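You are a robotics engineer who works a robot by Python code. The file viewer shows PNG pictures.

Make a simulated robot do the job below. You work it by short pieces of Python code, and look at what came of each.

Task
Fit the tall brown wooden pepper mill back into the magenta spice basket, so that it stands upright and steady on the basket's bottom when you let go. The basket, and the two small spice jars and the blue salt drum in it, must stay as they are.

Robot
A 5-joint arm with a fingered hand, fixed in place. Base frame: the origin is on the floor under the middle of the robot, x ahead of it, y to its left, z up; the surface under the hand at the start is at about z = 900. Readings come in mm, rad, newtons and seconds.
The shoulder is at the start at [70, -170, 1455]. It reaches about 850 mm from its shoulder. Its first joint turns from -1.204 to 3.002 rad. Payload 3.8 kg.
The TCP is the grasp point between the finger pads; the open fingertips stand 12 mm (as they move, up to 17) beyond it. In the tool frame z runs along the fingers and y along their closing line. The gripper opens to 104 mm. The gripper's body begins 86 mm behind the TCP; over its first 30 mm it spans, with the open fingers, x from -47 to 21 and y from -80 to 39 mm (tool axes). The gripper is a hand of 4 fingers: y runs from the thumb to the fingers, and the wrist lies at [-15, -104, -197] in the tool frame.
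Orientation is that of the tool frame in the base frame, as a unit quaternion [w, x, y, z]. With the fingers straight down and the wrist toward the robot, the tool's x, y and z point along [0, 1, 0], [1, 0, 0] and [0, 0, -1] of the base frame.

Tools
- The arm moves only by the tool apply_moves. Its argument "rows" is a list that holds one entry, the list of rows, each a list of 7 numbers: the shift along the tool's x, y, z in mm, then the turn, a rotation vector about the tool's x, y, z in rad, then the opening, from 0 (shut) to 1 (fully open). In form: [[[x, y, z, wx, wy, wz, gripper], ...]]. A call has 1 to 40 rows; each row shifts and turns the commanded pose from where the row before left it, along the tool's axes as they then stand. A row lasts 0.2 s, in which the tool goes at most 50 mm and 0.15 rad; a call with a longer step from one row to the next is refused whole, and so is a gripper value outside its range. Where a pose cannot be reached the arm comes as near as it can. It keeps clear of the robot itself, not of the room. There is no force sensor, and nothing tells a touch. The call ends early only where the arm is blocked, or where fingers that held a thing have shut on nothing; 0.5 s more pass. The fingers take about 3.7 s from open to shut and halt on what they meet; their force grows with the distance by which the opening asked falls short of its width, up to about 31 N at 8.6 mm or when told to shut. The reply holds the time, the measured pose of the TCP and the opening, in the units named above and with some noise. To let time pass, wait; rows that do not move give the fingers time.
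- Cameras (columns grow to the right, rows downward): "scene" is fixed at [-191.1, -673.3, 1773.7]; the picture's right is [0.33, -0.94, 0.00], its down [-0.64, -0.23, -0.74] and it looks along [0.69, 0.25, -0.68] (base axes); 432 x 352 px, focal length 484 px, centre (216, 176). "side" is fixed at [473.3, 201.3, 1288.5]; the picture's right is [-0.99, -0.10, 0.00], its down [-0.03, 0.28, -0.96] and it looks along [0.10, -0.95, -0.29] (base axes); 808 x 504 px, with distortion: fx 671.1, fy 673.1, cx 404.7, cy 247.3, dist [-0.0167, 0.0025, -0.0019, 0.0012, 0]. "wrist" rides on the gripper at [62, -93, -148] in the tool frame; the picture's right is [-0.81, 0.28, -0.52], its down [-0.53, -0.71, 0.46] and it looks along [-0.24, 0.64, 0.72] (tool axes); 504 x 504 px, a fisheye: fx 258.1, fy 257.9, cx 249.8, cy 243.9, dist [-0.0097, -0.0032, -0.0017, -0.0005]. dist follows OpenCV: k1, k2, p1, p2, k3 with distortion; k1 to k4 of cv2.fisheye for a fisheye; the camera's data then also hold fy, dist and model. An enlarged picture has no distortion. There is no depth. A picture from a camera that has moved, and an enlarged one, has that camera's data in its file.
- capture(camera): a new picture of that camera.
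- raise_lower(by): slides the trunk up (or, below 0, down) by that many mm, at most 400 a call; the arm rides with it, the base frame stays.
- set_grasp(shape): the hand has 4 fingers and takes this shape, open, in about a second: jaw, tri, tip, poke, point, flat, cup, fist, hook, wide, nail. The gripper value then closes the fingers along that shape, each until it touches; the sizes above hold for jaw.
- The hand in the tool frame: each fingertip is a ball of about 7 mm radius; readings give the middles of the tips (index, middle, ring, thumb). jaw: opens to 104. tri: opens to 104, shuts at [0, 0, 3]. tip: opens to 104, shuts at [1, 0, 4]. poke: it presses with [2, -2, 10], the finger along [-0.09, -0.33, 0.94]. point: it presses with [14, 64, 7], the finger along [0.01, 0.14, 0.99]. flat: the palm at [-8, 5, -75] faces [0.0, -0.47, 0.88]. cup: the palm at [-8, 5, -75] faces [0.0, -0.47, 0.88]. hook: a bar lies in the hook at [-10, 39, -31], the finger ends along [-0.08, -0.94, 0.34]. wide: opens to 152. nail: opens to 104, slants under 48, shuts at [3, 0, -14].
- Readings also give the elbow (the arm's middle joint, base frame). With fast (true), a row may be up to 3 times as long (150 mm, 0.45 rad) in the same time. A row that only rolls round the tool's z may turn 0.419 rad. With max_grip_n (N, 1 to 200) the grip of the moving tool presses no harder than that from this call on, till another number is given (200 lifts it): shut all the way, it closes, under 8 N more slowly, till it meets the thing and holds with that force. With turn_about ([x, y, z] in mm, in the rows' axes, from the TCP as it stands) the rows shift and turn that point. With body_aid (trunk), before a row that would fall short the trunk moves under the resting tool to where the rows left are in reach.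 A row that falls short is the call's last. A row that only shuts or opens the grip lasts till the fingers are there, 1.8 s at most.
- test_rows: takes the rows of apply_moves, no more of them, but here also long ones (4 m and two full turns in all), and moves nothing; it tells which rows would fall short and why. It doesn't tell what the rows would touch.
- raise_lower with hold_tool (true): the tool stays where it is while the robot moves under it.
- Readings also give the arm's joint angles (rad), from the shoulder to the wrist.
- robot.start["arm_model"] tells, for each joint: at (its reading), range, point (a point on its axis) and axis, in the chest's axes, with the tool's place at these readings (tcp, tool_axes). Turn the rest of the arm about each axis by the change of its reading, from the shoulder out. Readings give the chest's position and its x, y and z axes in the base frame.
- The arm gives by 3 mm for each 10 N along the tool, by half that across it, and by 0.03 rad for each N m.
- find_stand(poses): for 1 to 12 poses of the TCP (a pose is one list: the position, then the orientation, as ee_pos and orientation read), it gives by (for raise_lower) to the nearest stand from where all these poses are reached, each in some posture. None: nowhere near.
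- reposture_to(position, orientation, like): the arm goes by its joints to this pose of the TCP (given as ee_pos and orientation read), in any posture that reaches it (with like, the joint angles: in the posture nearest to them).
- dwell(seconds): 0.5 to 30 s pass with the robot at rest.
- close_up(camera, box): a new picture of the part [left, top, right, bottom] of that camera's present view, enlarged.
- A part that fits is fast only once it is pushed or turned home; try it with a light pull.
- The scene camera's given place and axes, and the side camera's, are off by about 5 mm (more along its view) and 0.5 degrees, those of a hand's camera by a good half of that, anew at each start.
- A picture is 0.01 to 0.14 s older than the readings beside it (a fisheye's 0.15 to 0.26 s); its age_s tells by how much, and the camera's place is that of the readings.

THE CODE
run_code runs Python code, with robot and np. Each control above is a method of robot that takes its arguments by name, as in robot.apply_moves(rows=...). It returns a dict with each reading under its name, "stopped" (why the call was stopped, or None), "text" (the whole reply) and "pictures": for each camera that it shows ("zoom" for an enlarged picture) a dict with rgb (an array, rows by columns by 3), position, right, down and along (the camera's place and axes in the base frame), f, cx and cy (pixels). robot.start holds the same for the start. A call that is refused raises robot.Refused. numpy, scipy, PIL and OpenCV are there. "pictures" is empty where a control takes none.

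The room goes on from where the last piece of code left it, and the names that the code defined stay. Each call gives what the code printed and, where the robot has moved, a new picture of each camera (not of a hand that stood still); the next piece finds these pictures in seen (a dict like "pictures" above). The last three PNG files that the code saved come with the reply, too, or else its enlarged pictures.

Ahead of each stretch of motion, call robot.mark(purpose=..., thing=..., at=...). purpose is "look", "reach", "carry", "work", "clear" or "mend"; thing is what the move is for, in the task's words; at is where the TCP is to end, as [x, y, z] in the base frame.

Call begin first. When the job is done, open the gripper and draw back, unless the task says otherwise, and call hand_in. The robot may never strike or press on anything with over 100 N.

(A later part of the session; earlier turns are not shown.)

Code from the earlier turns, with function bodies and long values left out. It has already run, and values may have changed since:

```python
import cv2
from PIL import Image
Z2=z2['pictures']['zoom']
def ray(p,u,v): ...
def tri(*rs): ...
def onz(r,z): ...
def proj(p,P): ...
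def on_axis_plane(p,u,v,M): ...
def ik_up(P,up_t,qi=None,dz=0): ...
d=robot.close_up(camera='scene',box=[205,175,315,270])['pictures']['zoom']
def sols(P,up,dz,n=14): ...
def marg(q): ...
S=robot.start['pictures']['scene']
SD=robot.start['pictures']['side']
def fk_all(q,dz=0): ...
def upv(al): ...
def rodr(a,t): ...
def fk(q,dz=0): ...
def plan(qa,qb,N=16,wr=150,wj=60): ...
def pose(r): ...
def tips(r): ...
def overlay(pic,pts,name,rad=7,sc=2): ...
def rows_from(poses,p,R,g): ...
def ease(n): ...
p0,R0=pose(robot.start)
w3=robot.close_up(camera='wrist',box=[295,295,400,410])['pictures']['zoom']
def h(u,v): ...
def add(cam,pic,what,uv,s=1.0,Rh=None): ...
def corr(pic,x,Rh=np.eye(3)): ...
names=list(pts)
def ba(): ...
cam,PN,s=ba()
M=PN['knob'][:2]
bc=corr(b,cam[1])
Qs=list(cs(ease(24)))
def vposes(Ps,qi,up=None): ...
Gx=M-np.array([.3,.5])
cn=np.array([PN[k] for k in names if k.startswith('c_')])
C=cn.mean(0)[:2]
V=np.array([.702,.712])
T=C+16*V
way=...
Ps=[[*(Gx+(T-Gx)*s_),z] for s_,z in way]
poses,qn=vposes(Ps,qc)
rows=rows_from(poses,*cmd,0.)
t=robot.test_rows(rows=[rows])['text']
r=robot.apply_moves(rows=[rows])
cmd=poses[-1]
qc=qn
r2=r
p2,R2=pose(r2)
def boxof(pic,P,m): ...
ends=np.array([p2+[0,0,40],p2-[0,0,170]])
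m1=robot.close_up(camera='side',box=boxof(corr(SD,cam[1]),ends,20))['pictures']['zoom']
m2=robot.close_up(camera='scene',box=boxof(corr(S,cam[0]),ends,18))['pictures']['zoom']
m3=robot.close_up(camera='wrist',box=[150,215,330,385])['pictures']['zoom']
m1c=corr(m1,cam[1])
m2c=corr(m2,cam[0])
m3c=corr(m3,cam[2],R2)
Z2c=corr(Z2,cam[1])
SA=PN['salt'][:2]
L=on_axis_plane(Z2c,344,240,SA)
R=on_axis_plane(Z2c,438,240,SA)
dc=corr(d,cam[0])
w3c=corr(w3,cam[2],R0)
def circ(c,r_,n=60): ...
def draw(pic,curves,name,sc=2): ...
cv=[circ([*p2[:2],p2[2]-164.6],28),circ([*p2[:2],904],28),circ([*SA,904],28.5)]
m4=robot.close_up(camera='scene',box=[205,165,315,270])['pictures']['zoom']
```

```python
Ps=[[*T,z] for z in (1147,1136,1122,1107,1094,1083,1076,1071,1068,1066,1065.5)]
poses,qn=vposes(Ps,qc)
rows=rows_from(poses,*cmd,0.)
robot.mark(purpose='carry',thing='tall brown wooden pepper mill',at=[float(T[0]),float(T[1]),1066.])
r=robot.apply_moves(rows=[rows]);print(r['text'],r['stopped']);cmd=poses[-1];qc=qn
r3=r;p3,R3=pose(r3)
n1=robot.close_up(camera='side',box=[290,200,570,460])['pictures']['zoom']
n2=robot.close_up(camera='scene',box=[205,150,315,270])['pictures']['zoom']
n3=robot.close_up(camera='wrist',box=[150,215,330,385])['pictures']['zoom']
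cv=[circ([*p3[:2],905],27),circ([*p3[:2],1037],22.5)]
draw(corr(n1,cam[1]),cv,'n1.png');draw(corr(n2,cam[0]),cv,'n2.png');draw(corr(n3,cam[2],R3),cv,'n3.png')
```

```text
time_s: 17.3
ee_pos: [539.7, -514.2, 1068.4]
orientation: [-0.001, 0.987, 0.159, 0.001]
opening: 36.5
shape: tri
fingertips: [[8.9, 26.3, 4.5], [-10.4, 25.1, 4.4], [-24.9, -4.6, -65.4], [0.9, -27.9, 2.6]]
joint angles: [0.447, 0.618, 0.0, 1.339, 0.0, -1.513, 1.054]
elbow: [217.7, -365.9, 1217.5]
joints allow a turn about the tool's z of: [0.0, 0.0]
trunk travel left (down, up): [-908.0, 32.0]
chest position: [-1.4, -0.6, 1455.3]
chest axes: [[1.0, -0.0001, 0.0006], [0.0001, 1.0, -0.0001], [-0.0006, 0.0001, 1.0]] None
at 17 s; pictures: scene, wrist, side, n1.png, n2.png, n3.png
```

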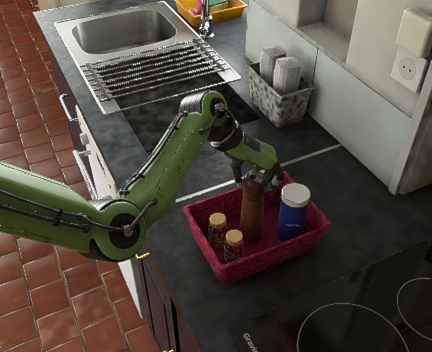

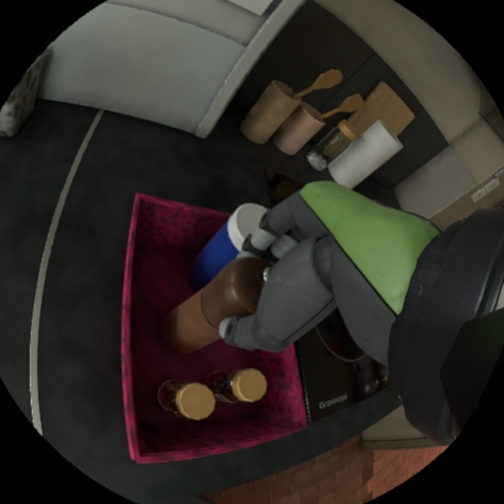

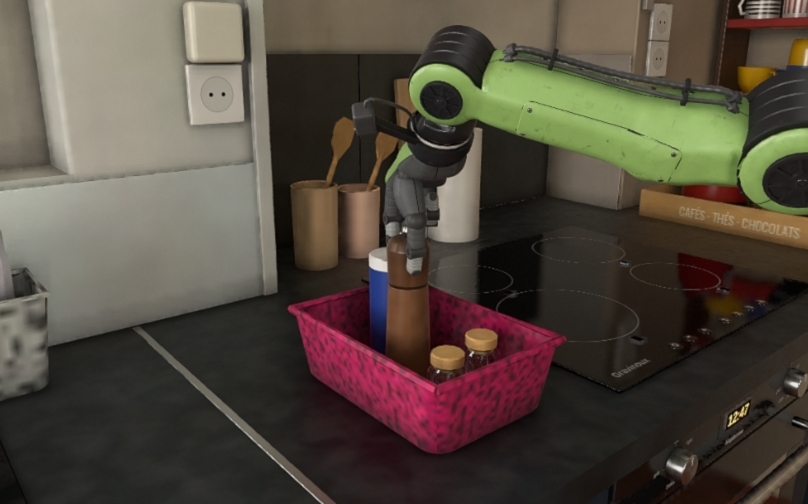

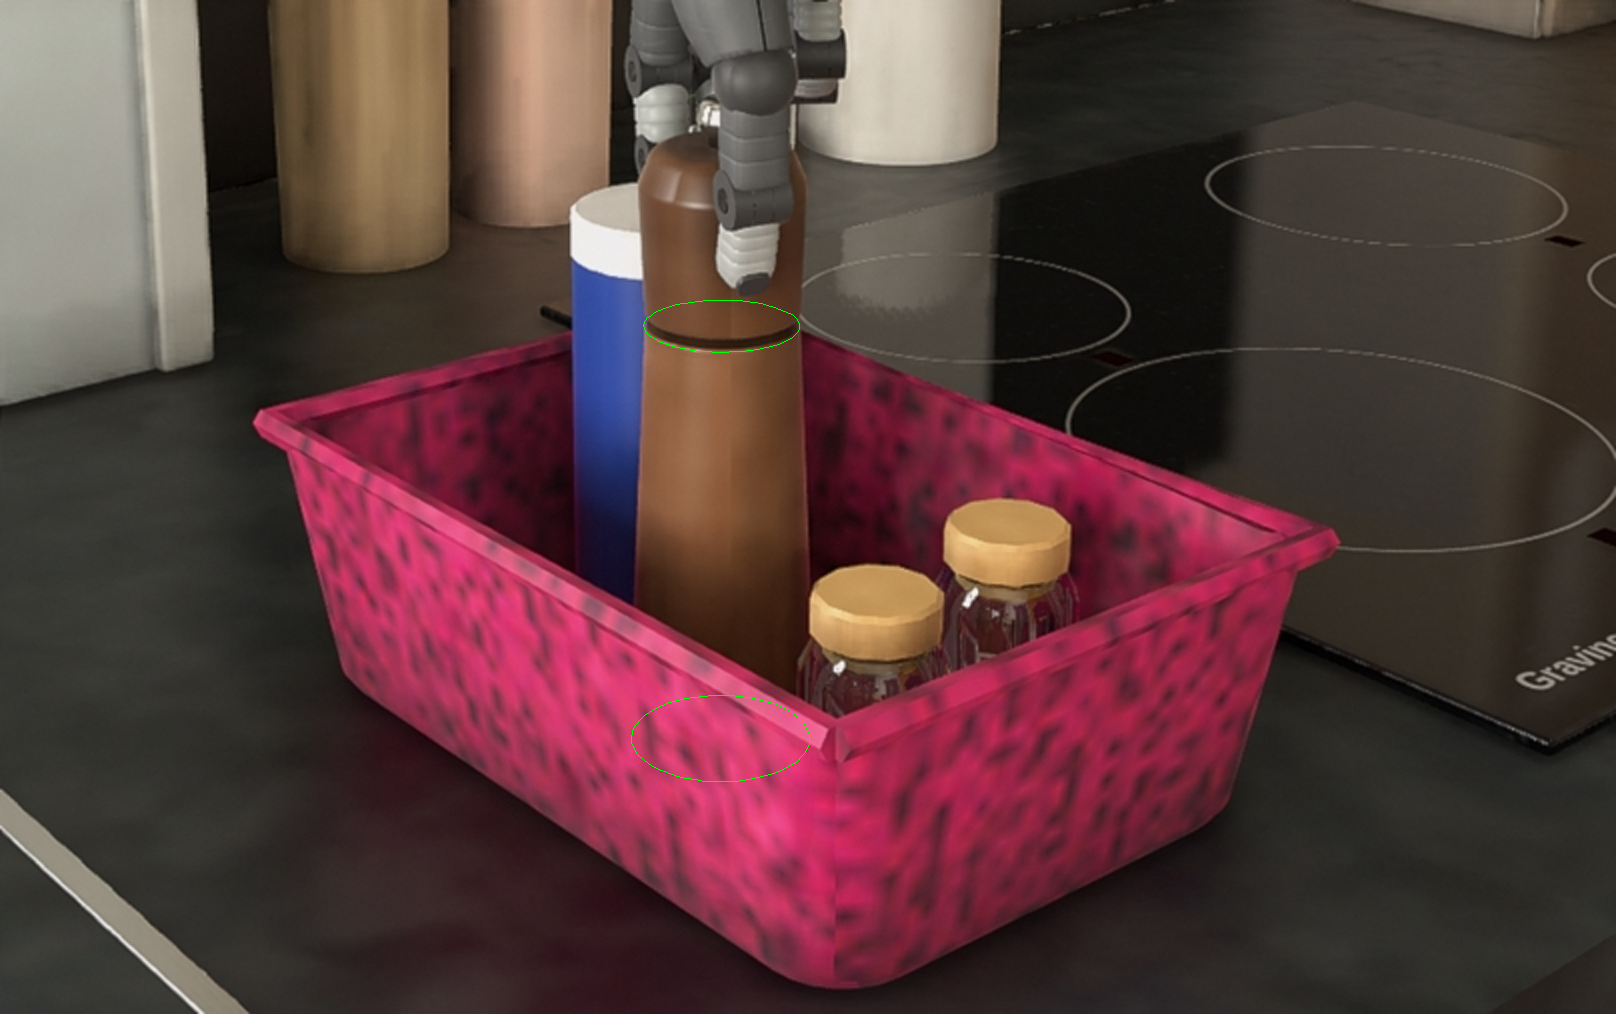

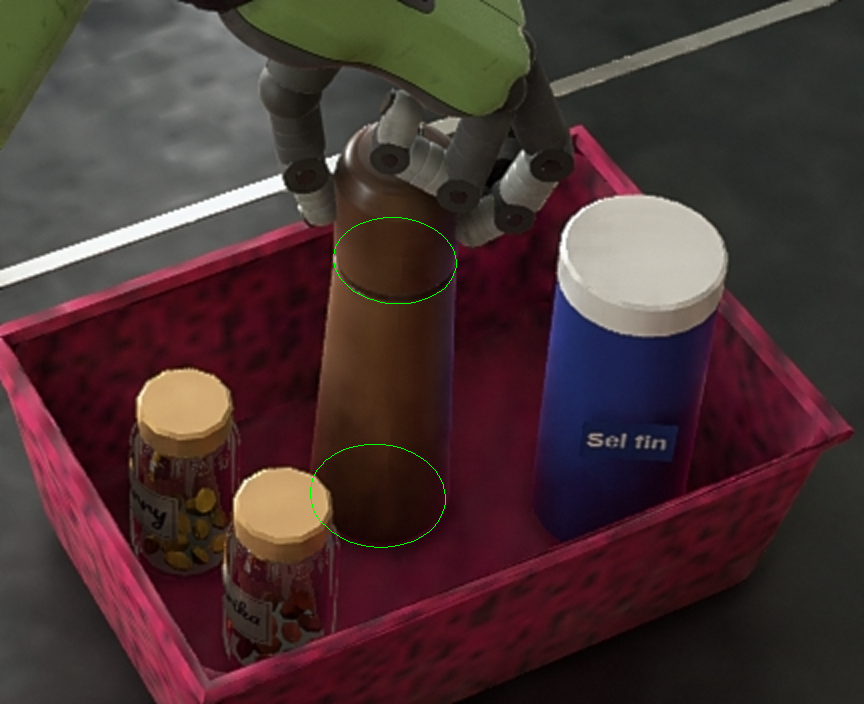

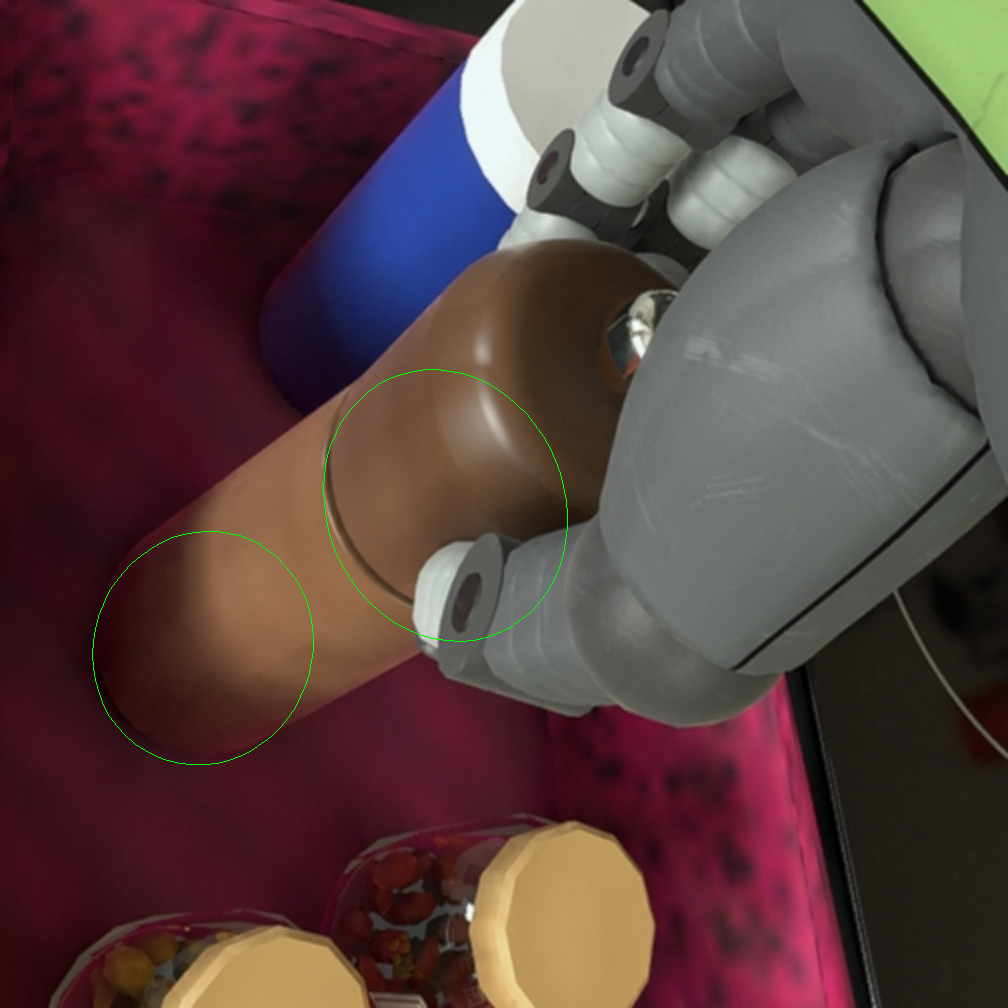

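```python
back=np.array([-.35,.94])
way=[(0,1071),(0,1083),(0,1100),(0,1120),(2,1140),(10,1158),(24,1172),(40,1181),(54,1186),(60,1188)]
Ps=[[*(T+back*s_),z] for s_,z in way]
poses,qn=vposes(Ps,qc);print(qn.round(2))
rows=[[0,0,0,0,0,0,.62],[0,0,0,0,0,0,.62]]+rows_from(poses,*cmd,np.r_[.62,np.linspace(.62,1,9)])
t=robot.test_rows(rows=[rows])['text'];print(t)
assert 'every row is in reach' in t
robot.mark(purpose='clear',thing='tall brown wooden pepper mill',at=[float(v) for v in Ps[-1]])
r=robot.apply_moves(rows=[rows]);print(r['text'],r['stopped']);cmd=poses[-1];qc=qn
f1=robot.close_up(camera='scene',box=[170,110,350,290])['pictures']['zoom']
f2=robot.close_up(camera='side',box=[220,220,580,470])['pictures']['zoom']
```

```text
[ 0.52  0.64  1.73 -1.98  1.03]
every row is in reach
fingertips at the last pose, as now bent (base frame): [[534.0, -481.0, 1184.0], [516.0, -485.0, 1184.0], [493.0, -462.0, 1254.0], [511.0, -431.0, 1185.0]]
time_s: 21.0
ee_pos: [517.1, -459.0, 1189.0]
orientation: [0.002, 0.989, 0.147, 0.002]
opening: 97.5
shape: tri
fingertips: [[9.2, 56.9, 3.0], [-8.3, 59.2, 4.1], [-24.2, -6.4, -55.3], [0.7, -59.9, 1.5]]
joint angles: [0.518, 0.639, 0.0, 1.733, 0.0, -1.974, 1.03]
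elbow: [229.5, -370.7, 1231.0]
joints allow a turn about the tool's z of: [0.0, 0.0]
trunk travel left (down, up): [-908.0, 32.0]
chest position: [-0.1, -0.3, 1455.0]
chest axes: [[1.0, 0.0, 0.0], [0.0, 1.0, 0.0003], [0.0, -0.0003, 1.0]] None
at 22 s; pictures: scene, wrist, side, 041_zoom.png, 042_zoom.png
```

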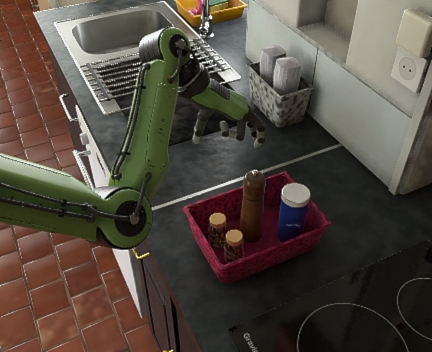

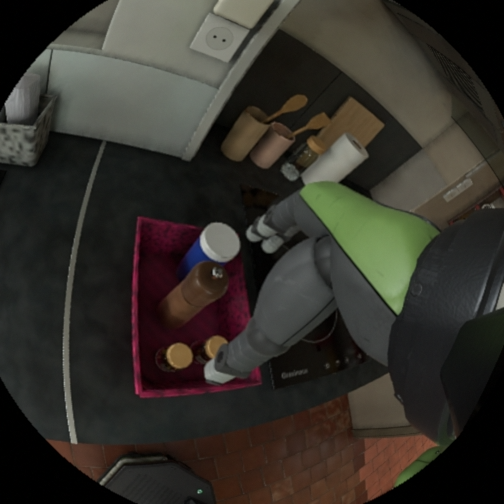

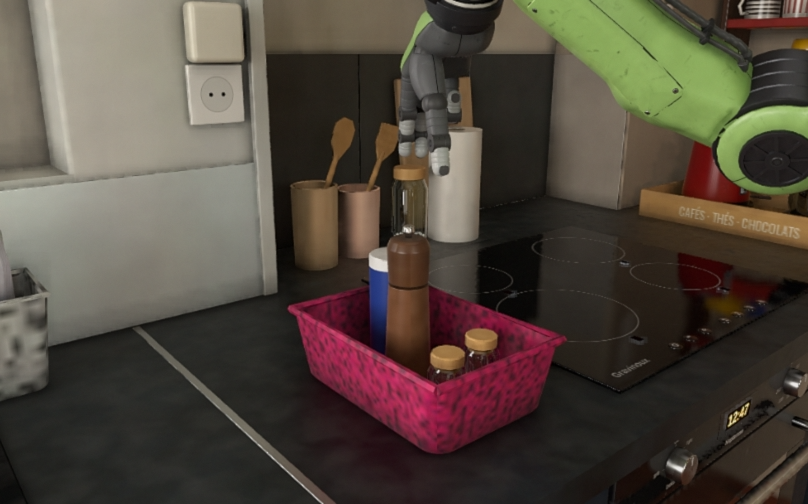

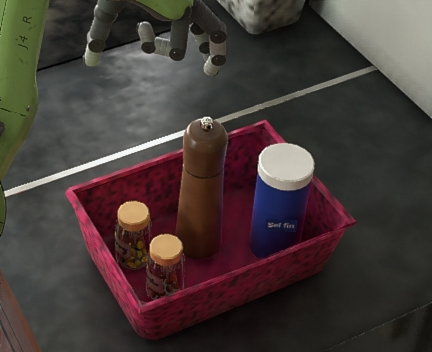

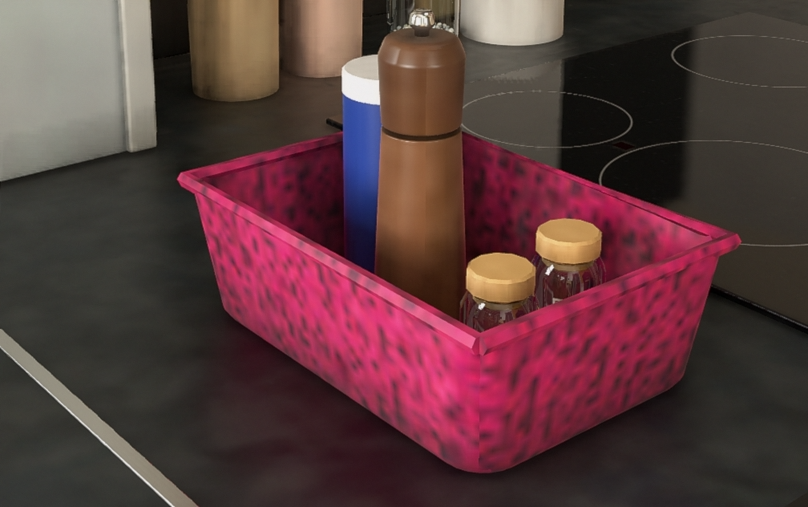

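Request:
hand_in()

```text
Handed in.
```

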